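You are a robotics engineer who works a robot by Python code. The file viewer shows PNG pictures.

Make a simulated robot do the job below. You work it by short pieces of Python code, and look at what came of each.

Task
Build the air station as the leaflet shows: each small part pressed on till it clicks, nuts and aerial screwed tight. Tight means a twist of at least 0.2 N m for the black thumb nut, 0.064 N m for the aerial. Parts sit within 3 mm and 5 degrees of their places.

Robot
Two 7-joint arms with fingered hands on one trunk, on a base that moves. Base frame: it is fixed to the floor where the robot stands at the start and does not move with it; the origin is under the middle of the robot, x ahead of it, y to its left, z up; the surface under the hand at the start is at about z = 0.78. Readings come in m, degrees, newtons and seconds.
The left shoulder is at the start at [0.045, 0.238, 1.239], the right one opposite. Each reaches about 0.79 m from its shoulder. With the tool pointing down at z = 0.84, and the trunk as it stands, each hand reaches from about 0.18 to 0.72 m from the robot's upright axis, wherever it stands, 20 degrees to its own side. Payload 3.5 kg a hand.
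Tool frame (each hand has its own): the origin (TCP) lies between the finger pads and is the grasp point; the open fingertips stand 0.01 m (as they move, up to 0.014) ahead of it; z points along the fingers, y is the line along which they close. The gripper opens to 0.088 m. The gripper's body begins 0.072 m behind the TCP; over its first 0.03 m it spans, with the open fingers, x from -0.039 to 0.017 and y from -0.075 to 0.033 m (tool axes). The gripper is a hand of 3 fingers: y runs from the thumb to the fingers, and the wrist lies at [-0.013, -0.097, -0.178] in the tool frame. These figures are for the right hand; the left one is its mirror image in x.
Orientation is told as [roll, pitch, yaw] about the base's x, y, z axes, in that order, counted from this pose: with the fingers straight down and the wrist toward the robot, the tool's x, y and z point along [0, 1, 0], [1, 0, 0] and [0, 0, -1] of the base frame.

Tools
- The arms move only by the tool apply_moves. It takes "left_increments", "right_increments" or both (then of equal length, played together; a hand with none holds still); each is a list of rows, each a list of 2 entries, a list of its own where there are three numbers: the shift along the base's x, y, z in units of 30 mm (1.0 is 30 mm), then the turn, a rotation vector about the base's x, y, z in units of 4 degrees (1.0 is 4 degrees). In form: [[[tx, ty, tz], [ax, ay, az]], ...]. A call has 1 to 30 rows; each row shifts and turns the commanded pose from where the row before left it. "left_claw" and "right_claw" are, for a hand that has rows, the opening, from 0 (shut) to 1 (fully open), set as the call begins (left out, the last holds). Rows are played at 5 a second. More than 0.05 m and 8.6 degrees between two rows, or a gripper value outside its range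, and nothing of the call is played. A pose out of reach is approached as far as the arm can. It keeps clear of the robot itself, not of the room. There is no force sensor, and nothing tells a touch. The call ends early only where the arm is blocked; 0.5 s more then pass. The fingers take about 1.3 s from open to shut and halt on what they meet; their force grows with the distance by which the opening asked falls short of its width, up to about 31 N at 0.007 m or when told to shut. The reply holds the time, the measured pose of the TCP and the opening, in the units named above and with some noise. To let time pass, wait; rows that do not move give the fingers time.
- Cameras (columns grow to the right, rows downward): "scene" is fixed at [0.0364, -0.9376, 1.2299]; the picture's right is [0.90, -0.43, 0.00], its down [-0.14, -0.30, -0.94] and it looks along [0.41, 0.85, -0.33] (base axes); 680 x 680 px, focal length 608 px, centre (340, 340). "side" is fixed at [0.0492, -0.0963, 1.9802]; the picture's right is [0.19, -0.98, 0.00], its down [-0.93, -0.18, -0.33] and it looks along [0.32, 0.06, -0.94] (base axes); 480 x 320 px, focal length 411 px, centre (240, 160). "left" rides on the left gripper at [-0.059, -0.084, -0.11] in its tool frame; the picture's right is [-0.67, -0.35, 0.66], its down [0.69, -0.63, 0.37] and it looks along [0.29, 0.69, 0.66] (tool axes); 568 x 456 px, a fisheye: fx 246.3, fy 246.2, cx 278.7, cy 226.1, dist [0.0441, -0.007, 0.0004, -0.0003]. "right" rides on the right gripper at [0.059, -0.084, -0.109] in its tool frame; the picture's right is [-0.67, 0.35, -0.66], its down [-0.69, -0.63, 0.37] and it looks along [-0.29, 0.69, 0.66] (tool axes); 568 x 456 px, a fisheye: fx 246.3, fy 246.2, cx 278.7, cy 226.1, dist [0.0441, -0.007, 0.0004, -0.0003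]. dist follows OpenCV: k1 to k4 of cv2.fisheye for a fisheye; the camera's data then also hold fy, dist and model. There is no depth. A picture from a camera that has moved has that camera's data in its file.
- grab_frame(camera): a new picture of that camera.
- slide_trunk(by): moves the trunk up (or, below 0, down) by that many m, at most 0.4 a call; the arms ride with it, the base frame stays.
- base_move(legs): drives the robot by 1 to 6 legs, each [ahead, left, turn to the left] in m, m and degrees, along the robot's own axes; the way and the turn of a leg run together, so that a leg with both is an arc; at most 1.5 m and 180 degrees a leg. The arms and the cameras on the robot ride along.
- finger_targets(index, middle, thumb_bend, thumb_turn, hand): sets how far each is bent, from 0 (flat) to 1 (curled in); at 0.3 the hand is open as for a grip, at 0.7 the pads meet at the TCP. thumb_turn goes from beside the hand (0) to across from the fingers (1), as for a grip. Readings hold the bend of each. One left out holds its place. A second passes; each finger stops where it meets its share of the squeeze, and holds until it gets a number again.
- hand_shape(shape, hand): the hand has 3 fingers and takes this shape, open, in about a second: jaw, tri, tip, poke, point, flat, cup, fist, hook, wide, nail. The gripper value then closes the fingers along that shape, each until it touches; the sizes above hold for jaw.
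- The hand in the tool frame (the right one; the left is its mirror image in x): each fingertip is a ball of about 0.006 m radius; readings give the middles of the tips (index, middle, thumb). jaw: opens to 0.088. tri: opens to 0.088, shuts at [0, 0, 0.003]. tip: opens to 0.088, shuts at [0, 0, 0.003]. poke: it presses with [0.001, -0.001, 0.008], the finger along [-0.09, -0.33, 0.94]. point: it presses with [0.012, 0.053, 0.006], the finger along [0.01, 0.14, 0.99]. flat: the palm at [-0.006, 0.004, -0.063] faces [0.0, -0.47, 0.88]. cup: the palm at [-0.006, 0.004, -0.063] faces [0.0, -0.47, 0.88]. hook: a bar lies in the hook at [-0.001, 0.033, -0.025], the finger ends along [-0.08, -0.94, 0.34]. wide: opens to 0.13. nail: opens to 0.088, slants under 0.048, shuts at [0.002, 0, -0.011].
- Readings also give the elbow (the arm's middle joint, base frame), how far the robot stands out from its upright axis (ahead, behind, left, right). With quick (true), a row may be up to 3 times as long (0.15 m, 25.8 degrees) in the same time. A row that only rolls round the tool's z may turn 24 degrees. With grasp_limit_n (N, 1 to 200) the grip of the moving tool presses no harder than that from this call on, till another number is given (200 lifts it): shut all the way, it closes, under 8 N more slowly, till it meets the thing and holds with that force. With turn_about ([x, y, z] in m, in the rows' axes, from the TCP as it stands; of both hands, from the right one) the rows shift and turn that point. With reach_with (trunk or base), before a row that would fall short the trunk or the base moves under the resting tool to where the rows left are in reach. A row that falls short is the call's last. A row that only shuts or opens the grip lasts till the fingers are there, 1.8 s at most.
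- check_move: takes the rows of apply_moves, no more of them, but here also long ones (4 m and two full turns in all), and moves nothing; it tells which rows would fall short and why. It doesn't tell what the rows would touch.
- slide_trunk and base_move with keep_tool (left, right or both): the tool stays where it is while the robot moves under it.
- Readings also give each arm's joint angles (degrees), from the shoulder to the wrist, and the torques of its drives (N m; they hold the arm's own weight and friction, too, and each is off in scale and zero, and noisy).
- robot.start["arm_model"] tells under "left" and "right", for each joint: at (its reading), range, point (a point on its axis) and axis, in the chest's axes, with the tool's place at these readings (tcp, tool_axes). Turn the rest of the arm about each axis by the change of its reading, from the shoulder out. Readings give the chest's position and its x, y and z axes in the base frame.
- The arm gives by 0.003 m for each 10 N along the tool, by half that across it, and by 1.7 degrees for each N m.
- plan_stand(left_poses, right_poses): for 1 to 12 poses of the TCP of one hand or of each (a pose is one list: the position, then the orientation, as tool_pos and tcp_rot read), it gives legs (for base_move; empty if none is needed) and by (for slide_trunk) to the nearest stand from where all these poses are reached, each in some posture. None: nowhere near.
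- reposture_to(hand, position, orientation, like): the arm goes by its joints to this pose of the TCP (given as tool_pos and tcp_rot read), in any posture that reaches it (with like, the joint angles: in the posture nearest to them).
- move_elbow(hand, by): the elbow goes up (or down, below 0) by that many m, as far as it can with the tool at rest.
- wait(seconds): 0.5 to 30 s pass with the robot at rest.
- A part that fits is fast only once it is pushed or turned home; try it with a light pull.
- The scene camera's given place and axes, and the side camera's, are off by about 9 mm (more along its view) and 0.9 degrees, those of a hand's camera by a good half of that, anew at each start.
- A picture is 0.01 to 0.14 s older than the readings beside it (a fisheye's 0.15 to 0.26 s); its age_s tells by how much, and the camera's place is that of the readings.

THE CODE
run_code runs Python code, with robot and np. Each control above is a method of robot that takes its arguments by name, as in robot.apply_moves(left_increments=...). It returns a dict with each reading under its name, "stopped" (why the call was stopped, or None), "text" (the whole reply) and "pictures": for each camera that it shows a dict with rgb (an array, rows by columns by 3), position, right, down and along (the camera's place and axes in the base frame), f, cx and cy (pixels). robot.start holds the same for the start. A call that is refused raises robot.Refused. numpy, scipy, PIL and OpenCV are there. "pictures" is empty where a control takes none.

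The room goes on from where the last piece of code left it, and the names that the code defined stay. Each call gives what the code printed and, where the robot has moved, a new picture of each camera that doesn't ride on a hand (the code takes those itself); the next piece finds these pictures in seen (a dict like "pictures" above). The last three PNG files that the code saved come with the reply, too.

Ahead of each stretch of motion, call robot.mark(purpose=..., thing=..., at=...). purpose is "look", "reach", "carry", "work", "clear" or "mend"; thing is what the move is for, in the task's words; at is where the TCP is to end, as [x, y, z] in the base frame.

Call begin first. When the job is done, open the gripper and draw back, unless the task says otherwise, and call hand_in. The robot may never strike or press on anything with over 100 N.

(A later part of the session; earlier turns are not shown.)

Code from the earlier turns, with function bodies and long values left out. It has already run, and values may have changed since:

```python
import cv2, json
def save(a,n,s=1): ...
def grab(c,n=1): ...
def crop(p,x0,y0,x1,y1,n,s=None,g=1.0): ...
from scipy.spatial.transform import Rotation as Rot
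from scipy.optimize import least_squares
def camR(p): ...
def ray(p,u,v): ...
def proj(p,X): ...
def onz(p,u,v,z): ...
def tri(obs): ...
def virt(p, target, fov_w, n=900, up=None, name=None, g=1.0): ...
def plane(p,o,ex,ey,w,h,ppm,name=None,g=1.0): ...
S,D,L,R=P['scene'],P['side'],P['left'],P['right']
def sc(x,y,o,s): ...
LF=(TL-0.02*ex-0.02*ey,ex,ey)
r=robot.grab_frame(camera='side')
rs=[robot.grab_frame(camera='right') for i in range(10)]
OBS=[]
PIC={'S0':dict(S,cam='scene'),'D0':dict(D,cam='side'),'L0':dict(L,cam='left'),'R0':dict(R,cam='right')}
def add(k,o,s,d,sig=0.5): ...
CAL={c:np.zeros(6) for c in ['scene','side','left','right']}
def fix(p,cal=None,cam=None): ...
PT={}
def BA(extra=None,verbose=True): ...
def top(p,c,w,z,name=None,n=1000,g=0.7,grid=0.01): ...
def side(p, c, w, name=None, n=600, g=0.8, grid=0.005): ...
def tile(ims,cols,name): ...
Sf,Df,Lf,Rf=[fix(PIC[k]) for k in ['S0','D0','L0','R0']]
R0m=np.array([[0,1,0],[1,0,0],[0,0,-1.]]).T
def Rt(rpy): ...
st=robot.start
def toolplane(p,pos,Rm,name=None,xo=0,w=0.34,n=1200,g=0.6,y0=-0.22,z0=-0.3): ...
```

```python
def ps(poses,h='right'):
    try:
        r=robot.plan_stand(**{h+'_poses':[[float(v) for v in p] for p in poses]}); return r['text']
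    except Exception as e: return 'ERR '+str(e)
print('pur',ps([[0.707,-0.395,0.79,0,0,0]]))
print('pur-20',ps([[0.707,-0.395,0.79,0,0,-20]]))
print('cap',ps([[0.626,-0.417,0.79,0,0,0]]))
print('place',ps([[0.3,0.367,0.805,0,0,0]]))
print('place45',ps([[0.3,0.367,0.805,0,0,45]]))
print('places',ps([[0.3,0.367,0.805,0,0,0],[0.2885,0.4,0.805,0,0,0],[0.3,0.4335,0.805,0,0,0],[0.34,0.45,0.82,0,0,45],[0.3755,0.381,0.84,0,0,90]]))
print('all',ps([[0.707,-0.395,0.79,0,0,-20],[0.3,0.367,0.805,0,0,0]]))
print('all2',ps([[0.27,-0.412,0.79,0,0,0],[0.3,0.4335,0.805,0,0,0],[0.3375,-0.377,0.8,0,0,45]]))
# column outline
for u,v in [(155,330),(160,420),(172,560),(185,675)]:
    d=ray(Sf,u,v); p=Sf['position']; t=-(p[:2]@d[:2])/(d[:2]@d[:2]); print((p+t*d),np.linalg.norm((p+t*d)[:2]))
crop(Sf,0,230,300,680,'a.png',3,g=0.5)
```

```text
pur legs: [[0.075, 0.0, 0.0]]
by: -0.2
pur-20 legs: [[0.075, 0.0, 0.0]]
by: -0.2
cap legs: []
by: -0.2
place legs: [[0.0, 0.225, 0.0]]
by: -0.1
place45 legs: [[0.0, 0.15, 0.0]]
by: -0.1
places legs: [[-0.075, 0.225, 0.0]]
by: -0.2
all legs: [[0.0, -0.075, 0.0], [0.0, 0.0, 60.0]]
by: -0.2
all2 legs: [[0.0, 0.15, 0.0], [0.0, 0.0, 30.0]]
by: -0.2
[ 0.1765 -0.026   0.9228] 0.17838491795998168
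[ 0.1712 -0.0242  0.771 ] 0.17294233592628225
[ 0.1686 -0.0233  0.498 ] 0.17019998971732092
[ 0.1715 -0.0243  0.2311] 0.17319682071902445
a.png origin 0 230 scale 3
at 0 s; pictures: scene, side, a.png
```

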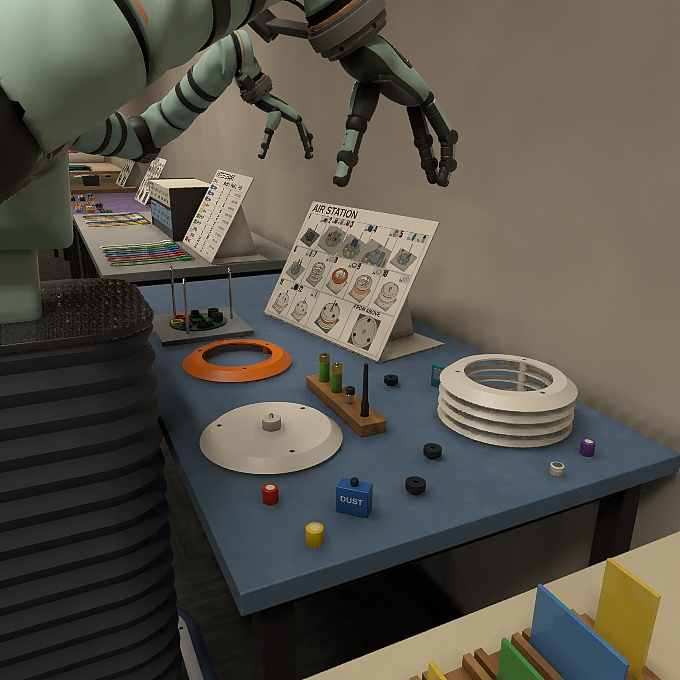

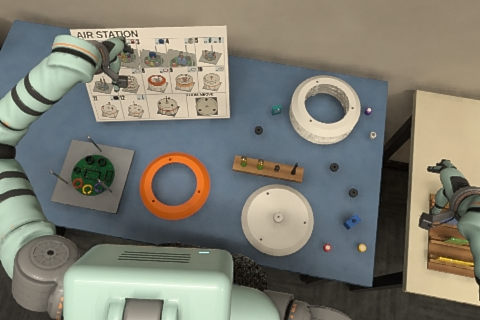

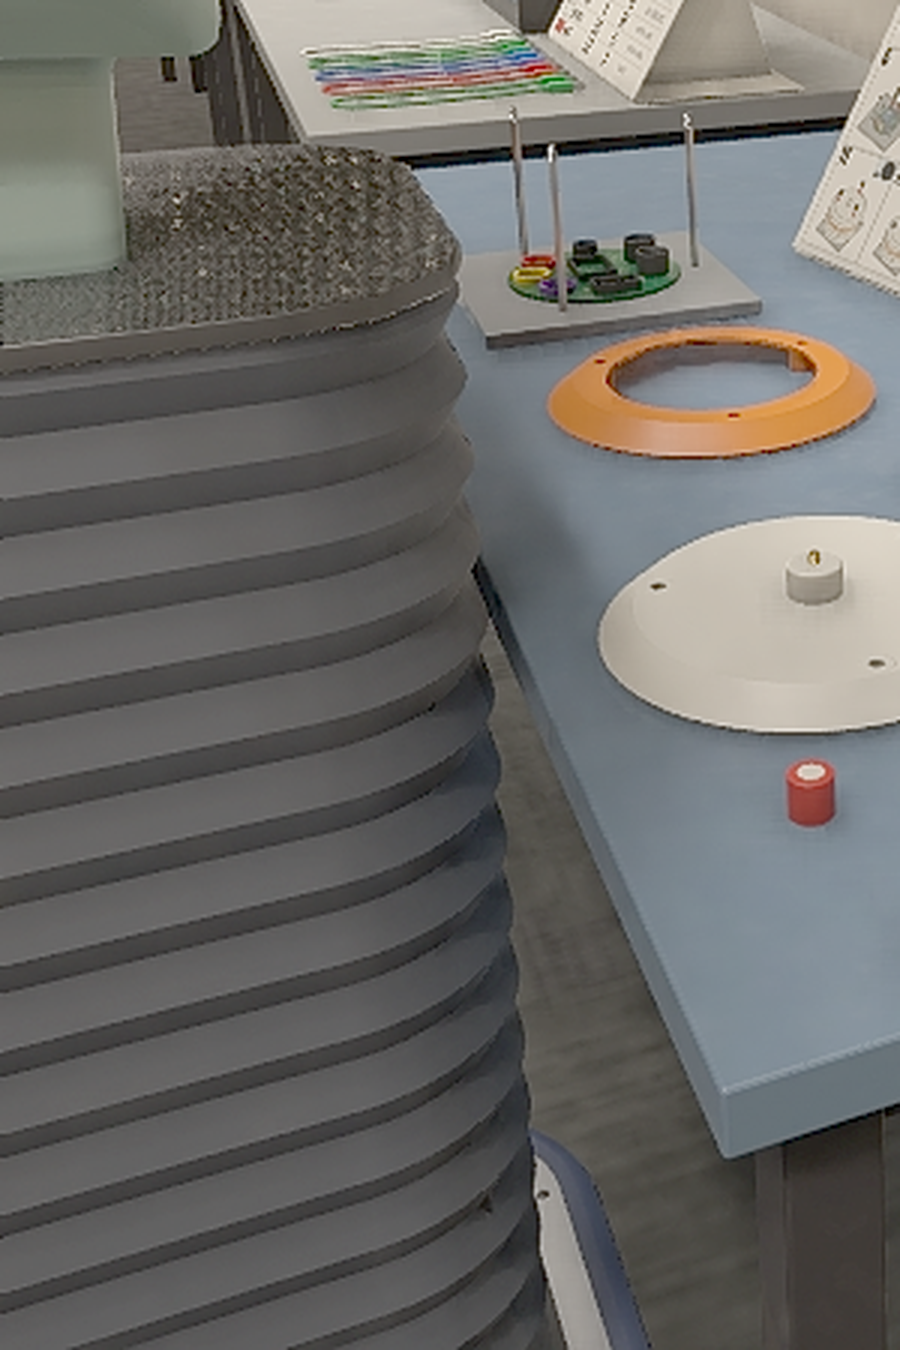

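```python
AM=st['arm_model']
def fk(h,q):
    m=AM[h]; Rc=np.eye(3); t=np.zeros(3); pts=[];axs=[]
    for i in range(7):
        a=np.array(m['axis'][i]); a=a/np.linalg.norm(a); p=np.array(m['point'][i])
        pts.append(Rc@p+t); axs.append(Rc@a)
        Ri=Rot.from_rotvec(a*np.radians(q[i]-m['at'][i])).as_matrix()
        t=Rc@(p-Ri@p)+t; Rc=Rc@Ri
    return Rc@np.array(m['tcp'])+t, Rc@np.array(m['tool_axes']).T, np.array(pts), np.array(axs)
CH0=np.array(st['chest position']); CR0=np.array(st['chest axes']).T
def ik(h,pos,Rm,q0,ch=CH0,cr=CR0,it=60,mid=0.0):
    lo,hi=np.array(AM[h]['range']).T; q=np.array(q0,float)
    pd=cr.T@(np.array(pos)-ch); Rd=cr.T@Rm
    for k in range(it):
        p,Rc,pts,axs=fk(h,q); e=np.concatenate([pd-p,0.2*Rot.from_matrix(Rd@Rc.T).as_rotvec()])
        if np.linalg.norm(e)<1e-4: break
        J=np.concatenate([np.cross(axs,p-pts).T,0.2*axs.T]); 
        w=np.ones(7)
        for rep in range(2):
            Jw=J*w; dq=w*(Jw.T@np.linalg.solve(Jw@Jw.T+1e-4*np.eye(6),e))
            w=np.where(((q<=lo+1e-6)&(dq<0))|((q>=hi-1e-6)&(dq>0)),0,w)
        dq=np.degrees(dq); dq*=min(1,12/np.abs(dq).max()); q=np.clip(q+dq,lo,hi)
    return q,np.linalg.norm(e),ch+cr@pts[3]
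qR0=st['right_joint angles']; qL0=st['left_joint angles']
p,Rc,pts,axs=fk('right',qR0); print(np.linalg.norm(pts[3]-pts[1]),np.linalg.norm(pts[5]-pts[3]),Rc.T@(pts[5]-p))
for dz in [-0.1,-0.15,-0.2,-0.25,-0.3]:
  for bx,by in [(0,0),(0,-0.12),(-0.015,0),(-0.015,-0.12)]:
    for yaw in [-15]:
        q,e,el=ik('right',[0.707,-0.395,0.79],Rt([0,0,yaw]),qR0,CH0+[bx,by,dz]); print(dz,bx,by,yaw,q.round(0),round(e,4),el)
```

```text
0.30246694231804827 0.2872968847725294 [-0.0127 -0.097  -0.1778]
-0.1 0 0 -15 [ 66.  33. -49.  18.  70. -45.  27.] 0.0174 [ 0.3311 -0.2951  1.056 ]
-0.1 0 -0.12 -15 [ 71.  20. -43.  14.  55. -49.  41.] 0.0001 [ 0.3346 -0.3758  1.0495]
-0.1 -0.015 0 -15 [ 66.  32. -51.  18.  70. -43.  29.] 0.031 [ 0.3161 -0.2923  1.0539]
-0.1 -0.015 -0.12 -15 [ 75.  16. -53.   2.  66. -42.  34.] 0.0134 [ 0.3198 -0.3756  1.0499]
-0.15 0 0 -15 [ 71.  33. -40.  14.  68. -51.  23.] 0.0041 [ 0.3367 -0.3024  1.0333]
-0.15 0 -0.12 -15 [ 68.  29. -43.  35.  56. -64.  53.] 0.0 [ 0.3275 -0.4226  0.9999]
-0.15 -0.015 0 -15 [ 70.  35. -47.  20.  71. -51.  29.] 0.0173 [ 0.3217 -0.2995  1.0305]
-0.15 -0.015 -0.12 -15 [ 77.  21. -43.  11.  59. -53.  38.] 0.0011 [ 0.3285 -0.3685  1.0298]
-0.2 0 0 -15 [ 72.  37. -36.  24.  66. -62.  30.] 0.0001 [ 0.3268 -0.3375  0.9869]
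-0.2 0 -0.12 -15 [-66. 147.  50.  92.  63. -28. 101.] 0.1608 [ 0.2169 -0.5436  1.1605]
-0.2 -0.015 0 -15 [ 80.  30. -40.   3.  71. -53.  17.] 0.0096 [ 0.3207 -0.3174  0.999 ]
-0.2 -0.015 -0.12 -15 [-66. 147.  50.  91.  63. -27. 101.] 0.1724 [ 0.2019 -0.5436  1.1605]
-0.25 0 0 -15 [-66. 147.  45.  78.  90. -22.  68.] 0.117 [ 0.2165 -0.4248  1.1093]
-0.25 0 -0.12 -15 [-66. 147.  54.  89.  72. -32.  93.] 0.1394 [ 0.2173 -0.5421  1.1122]
-0.25 -0.015 0 -15 [-66. 147.  44.  76.  92. -18.  64.] 0.1299 [ 0.2017 -0.4243  1.1098]
-0.25 -0.015 -0.12 -15 [-66. 147.  53.  85.  81. -25.  81.] 0.1512 [ 0.2024 -0.5417  1.1127]
-0.3 0 0 -15 [-66. 147.  50.  73. 100. -28.  59.] 0.1002 [ 0.2171 -0.4231  1.0611]
-0.3 0 -0.12 -15 [-66. 147.  59.  85.  85. -34.  80.] 0.1224 [ 0.2176 -0.5403  1.0645]
-0.3 -0.015 0 -15 [-66. 147.  50.  73.  99. -27.  59.] 0.1128 [ 0.202  -0.4231  1.0611]
-0.3 -0.015 -0.12 -15 [-66. 147.  59.  85.  79. -34.  85.] 0.1346 [ 0.2026 -0.5405  1.0642]
at 0 s; pictures: none, as the robot has not moved
```

```python
from scipy.spatial.transform import Slerp
ST=dict(st); LOG=[]
def meas(h='right',r=None):
    r=r or ST; return np.array(r[h+'_tool_pos'],float),Rt(r[h+'_tcp_rot'])
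CMD={h:meas(h) for h in ['left','right']}
def rpy(Rm): return Rot.from_matrix(Rm@R0m.T).as_euler('xyz',degrees=True)
def upd(r,resync=False,show=True,hs=('right',)):
    ST.update({k:v for k,v in r.items() if k!='pictures'}); LOG.append(dict(ST))
    if resync or r.get('stopped'):
        for h in CMD: CMD[h]=meas(h)
    if r.get('stopped'): print('STOPPED',r['stopped']); print(r['text'][:600])
    if show:
        for h in hs:
            p,Rm=meas(h)
            print('t%.1f'%ST['time'],h,p,np.array(ST[h+'_tcp_rot']),'err mm',((p-CMD[h][0])*1000).round(1),'w',ST[h+'_gripper_width'],'q',np.round(ST[h+'_joint angles']).astype(int).tolist(),'el',np.round(ST[h+'_elbow'],2).tolist())
    return r
def path(start,wps,v=0.04,w=7.0,blend=0.04,ease=True,n=None):
    # start=(pos,R); wps=list of (pos,R); rounded corners, eased speed
    ps=[np.array(start[0],float)]+[np.array(p,float) for p,_ in wps]; Rs=Rot.from_matrix([start[1]]+[R_ for _,R_ in wps])
    c=[max(np.linalg.norm(ps[i+1]-ps[i])/v,np.degrees((Rs[i+1]*Rs[i].inv()).magnitude())/w,1e-6) for i in range(len(wps))]
    T=np.concatenate([[0],np.cumsum(c)]); ps=np.array(ps); sl=Slerp(T,Rs)
    def pos(t):
        p=np.array([np.interp(t,T,ps[:,k]) for k in range(3)])
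        for i in range(1,len(T)-1):
            l0=np.linalg.norm(ps[i]-ps[i-1]); l1=np.linalg.norm(ps[i+1]-ps[i])
            if min(l0,l1)<1e-6 or blend<=0: continue
            b0=min(blend/l0,0.5)*c[i-1]; b1=min(blend/l1,0.5)*c[i]
            if T[i]-b0<t<T[i]+b1:
                s=(t-T[i]+b0)/(b0+b1); A=ps[i]+(ps[i-1]-ps[i])*b0/c[i-1]; B=ps[i]+(ps[i+1]-ps[i])*b1/c[i]
                p=(1-s)**2*A+2*s*(1-s)*ps[i]+s*s*B
        return p
    if n is None: n=int(np.ceil(T[-1]+(1.8 if ease and T[-1]>1.5 else 0)-1e-6)); n=max(n,1)
    wt=np.ones(n)
    if ease and n>=4: wt[0]=0.45; wt[-1]=0.3; wt[-2]=0.7; wt[1]=min(wt[1],0.85)
    ts=np.minimum(np.cumsum(wt)/wt.sum()*T[-1],T[-1])
    return [(pos(t),sl(t).as_matrix()) for t in ts]
def rows(start,poses):
    out=[];p,Rm=start
    for q,R2 in poses:
        out.append([((q-p)/0.03).tolist(),(np.degrees(Rot.from_matrix(R2@Rm.T).as_rotvec())/4).tolist()]); p,Rm=q,R2
    return out
def W(pos,r): return (np.array(pos,float),Rt(r) if np.shape(r)==(3,) else np.array(r))
def play(right=None,left=None,rc=None,lc=None,show=True,**kw):
    n=max(len(right or []),len(left or [])); seq={}
    for h,s in (('right',right),('left',left)):
        if s: seq[h]=list(s)+[s[-1]]*(n-len(s))
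    for i in range(0,n,30):
        a=dict(kw)
        for h in seq:
            a[h+'_increments']=rows(CMD[h],seq[h][i:i+30])
            cl=rc if h=='right' else lc
            if cl is not None: a[h+'_claw']=float(cl)
        r=robot.apply_moves(**a)
        for h in seq: CMD[h]=seq[h][i:i+30][-1]
        upd(r,show=show and (i+30>=n or bool(r.get('stopped'))),hs=tuple(seq))
        if r.get('stopped'): break
    return r
def go(wps,h='right',claw=None,v=0.04,w=7.0,blend=0.04,ease=True,n=None,**kw):
    s=path(CMD[h],wps,v,w,blend,ease,n)
    return play(right=s,rc=claw,**kw) if h=='right' else play(left=s,lc=claw,**kw)
def chk(wps,h='right',start=None):
    r=robot.check_move(**{h+'_increments':rows(CMD[h],wps)}); print(r['text']); return r
def mark(p,t,at): robot.mark(purpose=p,thing=t,at=[float(x) for x in at])
def snap(key,cam,n=4):
    p=grab(cam,n); p['cam']=cam; p['st']=dict(ST); PIC[key]=p; return fix(p)
chk([W([0.46,0.42,1.14],[0,0,-25]),W([0.41,0.58,1.04],[0,0,-50])],'left')
chk([W([0.58,-0.40,1.12],[0,0,0])],'right')
for tgt,yaw,ch in [([0.41,0.58,1.04],-50,CH0),([0.41,0.58,0.84],-50,CH0+[-0.02,0.24,-0.2])]:
    print(ik('left',tgt,Rt([0,0,yaw]),qL0,ch))
```

```text
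every row is in reach
left fingertips at the last pose, as now bent (base frame): [[0.437, 0.541, 1.039], [0.448, 0.549, 1.038], [0.377, 0.62, 1.04]]
every row is in reach
right fingertips at the last pose, as now bent (base frame): [[0.628, -0.395, 1.12], [0.629, -0.409, 1.119], [0.529, -0.399, 1.121]]
(array([  23.5974,   62.6422,   24.6067,   63.2725,  127.7493, -129.4423,  -22.197 ]), np.float64(3.3664811258640284e-05), array([0.1352, 0.5059, 1.1249]))
(array([  20.309 ,   52.6167,    8.8691,  109.094 ,  114.5603, -111.1395,   10.2525]), np.float64(1.2106024844694714e-05), array([0.1167, 0.7157, 0.8703]))
at 0 s; pictures: scene, side
```

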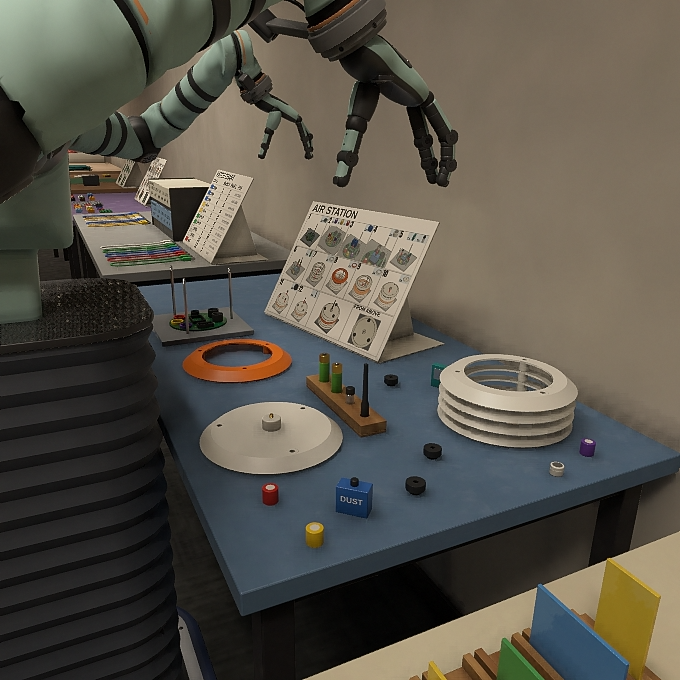

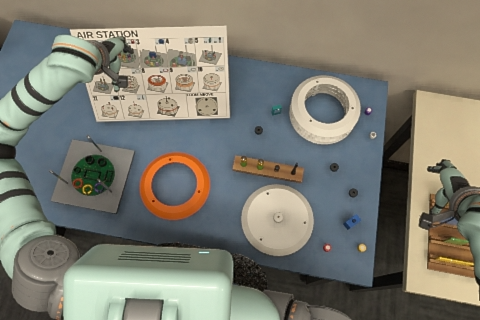

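```python
mark('reach','purple gas sensor',[0.707,-0.395,0.796])
sr=path(CMD['right'],[W([0.57,-0.405,1.14],[0,0,0])],n=13)
sl=path(CMD['left'],[W([0.43,0.45,1.11],[0,0,-28]),W([0.41,0.58,1.05],[0,0,-50])],n=13)
play(right=sr[:7],left=sl[:7],rc=0.47,lc=0.2)
L1=snap('L1','left'); R1=snap('R1','right')
play(right=sr[7:],left=sl[7:])
L2=snap('L2','left'); R2=snap('R2','right')
save(L1['rgb'],'a.png',2); save(L2['rgb'],'b.png',2); save(R2['rgb'],'c.png',2)
print(ST['chest position'],ST['chest axes'])
```

```text
t2.7 right [ 0.4665 -0.4177  1.1579] [0.  0.1 0.2] err mm [-0.3  0.2  2.2] w 0.0399 q [-18, 126, 16, 104, 120, -46, 36] el [0.09, -0.48, 1.4]
t2.7 left [0.435  0.4391 1.1149] [ -0.4   0.  -26.2] err mm [-0.5  2.8  1.6] w 0.0172 q [21, 62, 21, 103, 116, -116, 27] el [0.13, 0.51, 1.12]
t5.0 right [ 0.5693 -0.4043  1.143 ] [0.  0.1 0.2] err mm [-0.7  0.7  3. ] w 0.0399 q [-53, 144, 40, 76, 137, -41, 21] el [0.19, -0.43, 1.39]
t5.0 left [0.4094 0.5806 1.0522] [  0.    0.1 -50. ] err mm [-0.6  0.6  2.2] w 0.0173 q [25, 62, 28, 64, 129, -135, -18] el [0.14, 0.51, 1.13]
[-0.0095, 0.0009, 1.2328] [[0.9981, 0.0, -0.0613], [0.0, 1.0, -0.0006], [0.0613, 0.0006, 0.9981]]
at 5 s; pictures: scene, side, a.png, b.png, c.png
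```

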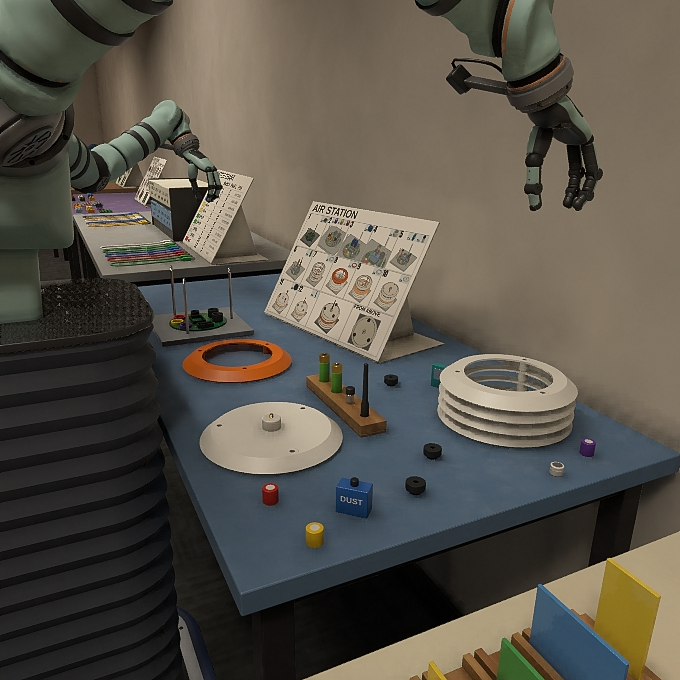

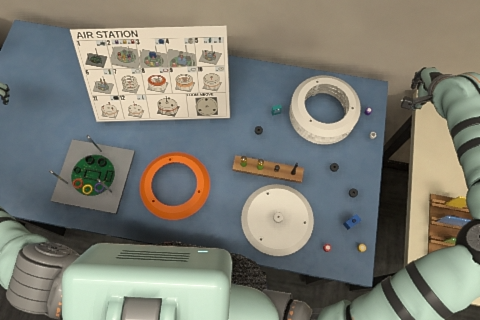

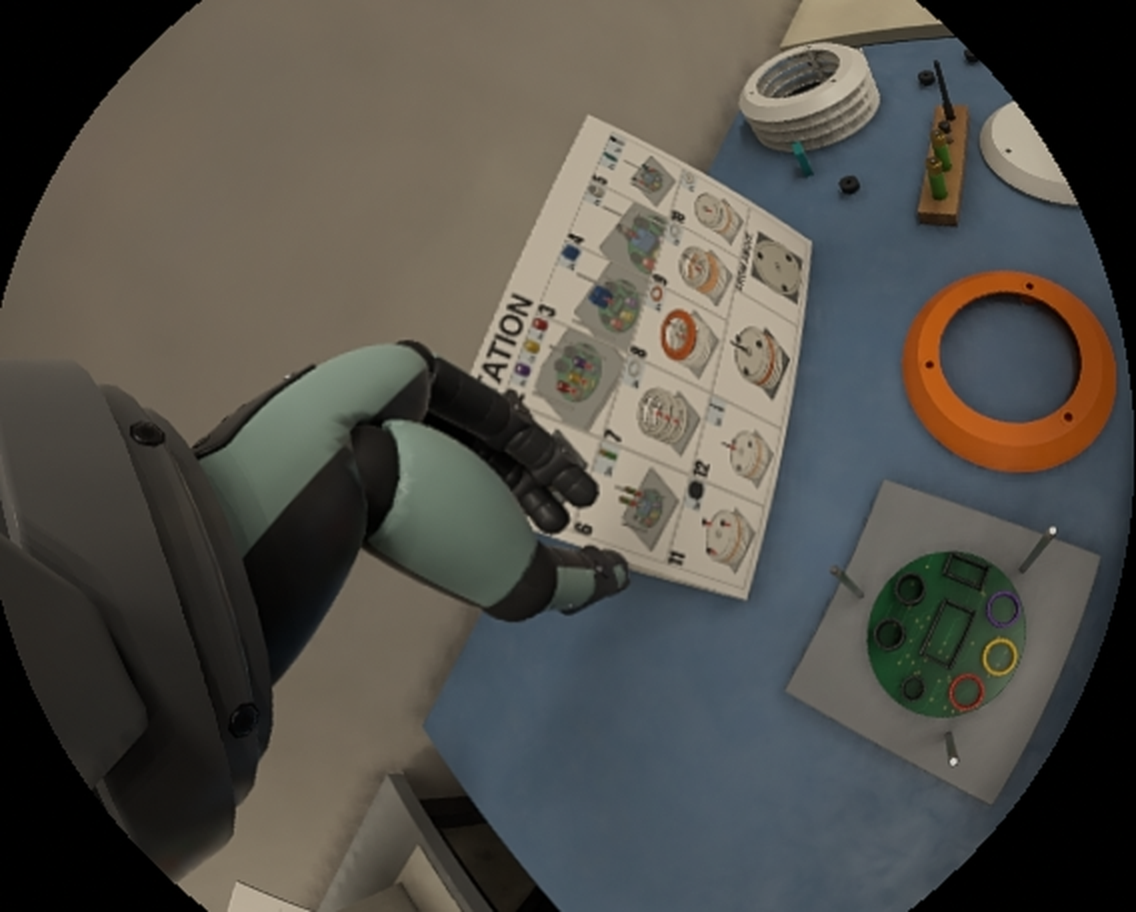

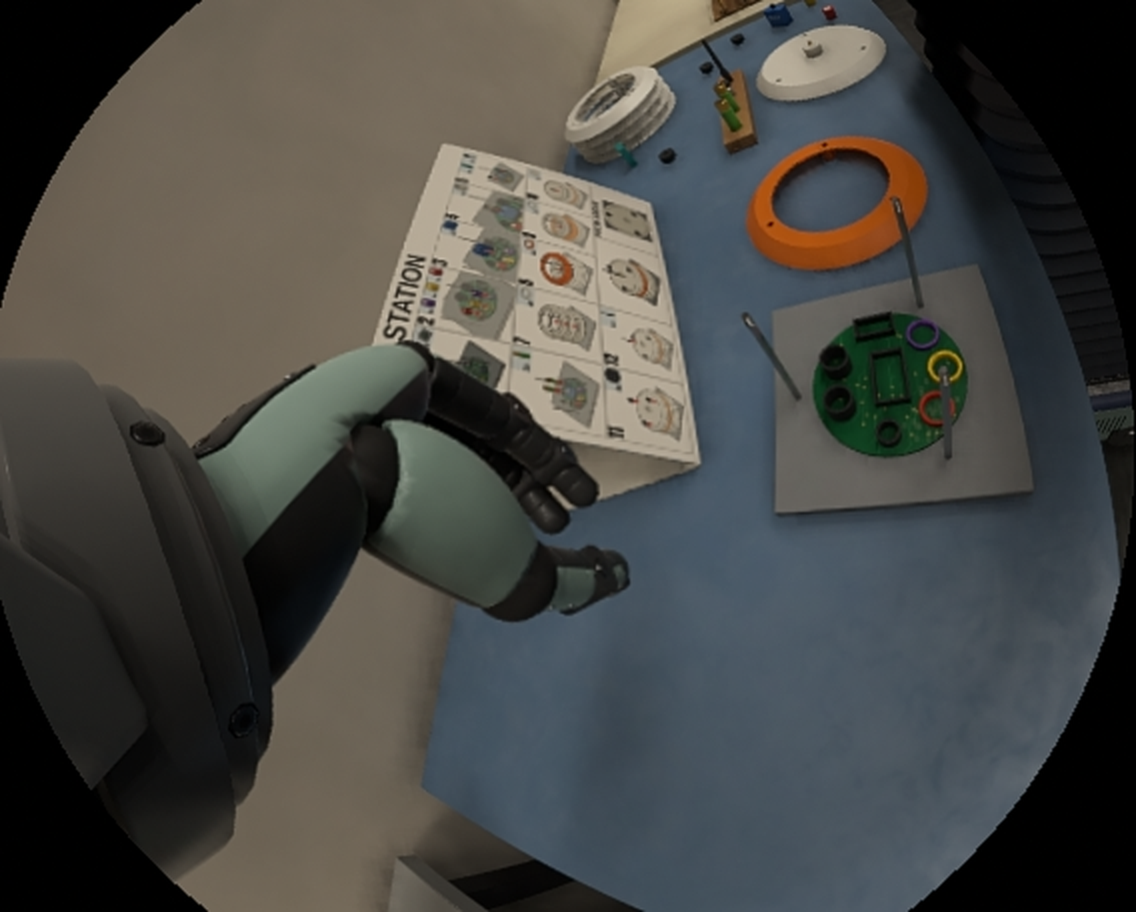

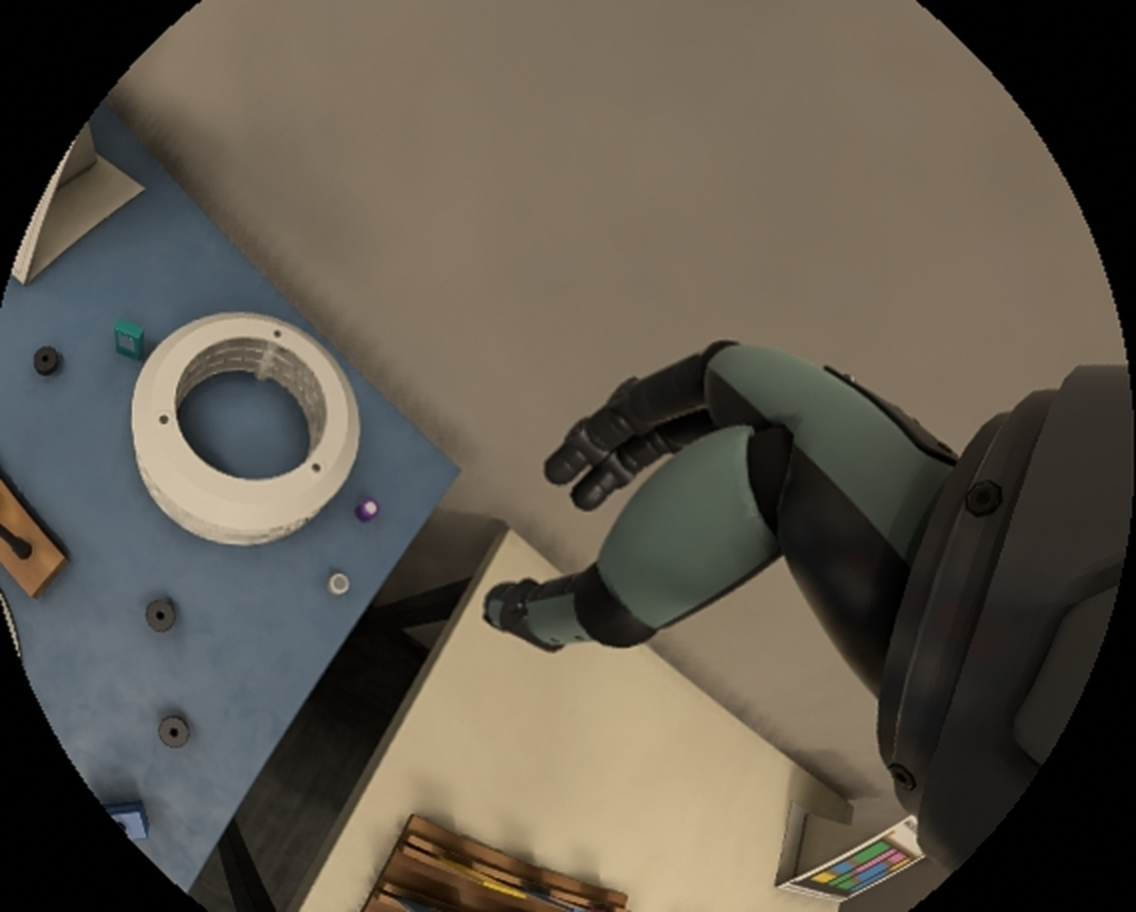

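```python
def blob(p,X,r,kind='dark',it=3,win=2.0):
    X=np.array(X,float); n=48
    for k in range(it):
        w=2*win*r*(1.5 if k==0 else 1.0); ppm=n/w
        o=X+np.array([w/2,w/2,0])-np.array([1,1,0])*0.5/ppm
        im=plane(p,o,[0,-1,0],[-1,0,0],w*1.0001,w*1.0001,ppm).astype(float)[:n,:n]
        g={'dark':-im.mean(2),'bright':im.mean(2),'white':im.min(2)}[kind]
        yy,xx=np.mgrid[:n,:n]; rr=np.hypot(xx-(n-1)/2,yy-(n-1)/2); m=rr<n/2
        bg=np.median(g[m&(rr>n*0.36)]); wt=np.clip(g-bg-0.3*(g[m].max()-bg),0,None)*m
        X=X+np.array([-(wt*(yy-(n-1)/2)).sum(),-(wt*(xx-(n-1)/2)).sum(),0])/wt.sum()/ppm
    return X
def addX(k,name,X,sig=0.3):
    OBS[:]=[o for o in OBS if not(o[0]==k and o[1]==name)]
    OBS.append((k,name,*proj(fix(PIC[k]),X),sig))
def auto(k,names,sig=0.3):
    p=fix(PIC[k]); out=[]
    for n in names:
        r,kind=(0.0035,'dark') if n[:2] in('oh','wh','rh') else (0.003,'dark') if n[:3]=='nut' else (0.006,'white') if n in('red','yel','pur') else (None,None)
        X=blob(p,PT[n],r,kind,win=1.6 if kind=='white' else 2.0); addX(k,n,X,sig); out.append('%s %s'%(n,((X-PT[n])[:2]*1000).round(1)))
    print(k,'; '.join(out))
auto('R2',['wh1','wh2','wh3','nut1','nut2','nut3','pur'])
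auto('L1',['oh1','oh2','oh3'])
auto('L2',['oh1','oh2'])
plane(L1,*LF,0.46,0.34,3400,'a.png',0.8)
tile([top(L1,[0.335,0.4],0.15,0.795,n=800),top(L2,[0.335,0.4],0.15,0.795,n=800)],2,'b.png')
save(R1['rgb'],'c.png',2)
```

```text
R2 wh1 [0.3 0.4]; wh2 [-0.4 -0. ]; wh3 [-0.9  0.6]; nut1 [-0.2  0.1]; nut2 [-1.5 -0.2]; nut3 [-1.9 -0.7]; pur [-0.6 -0.6]
L1 oh1 [ 0.8 -2.4]; oh2 [ 1.1 -1.4]; oh3 [ 0.6 -2.5]
L2 oh1 [ 0.8 -1.8]; oh2 [1.3 0.8]
at 5 s; pictures: a.png, b.png, c.png
```

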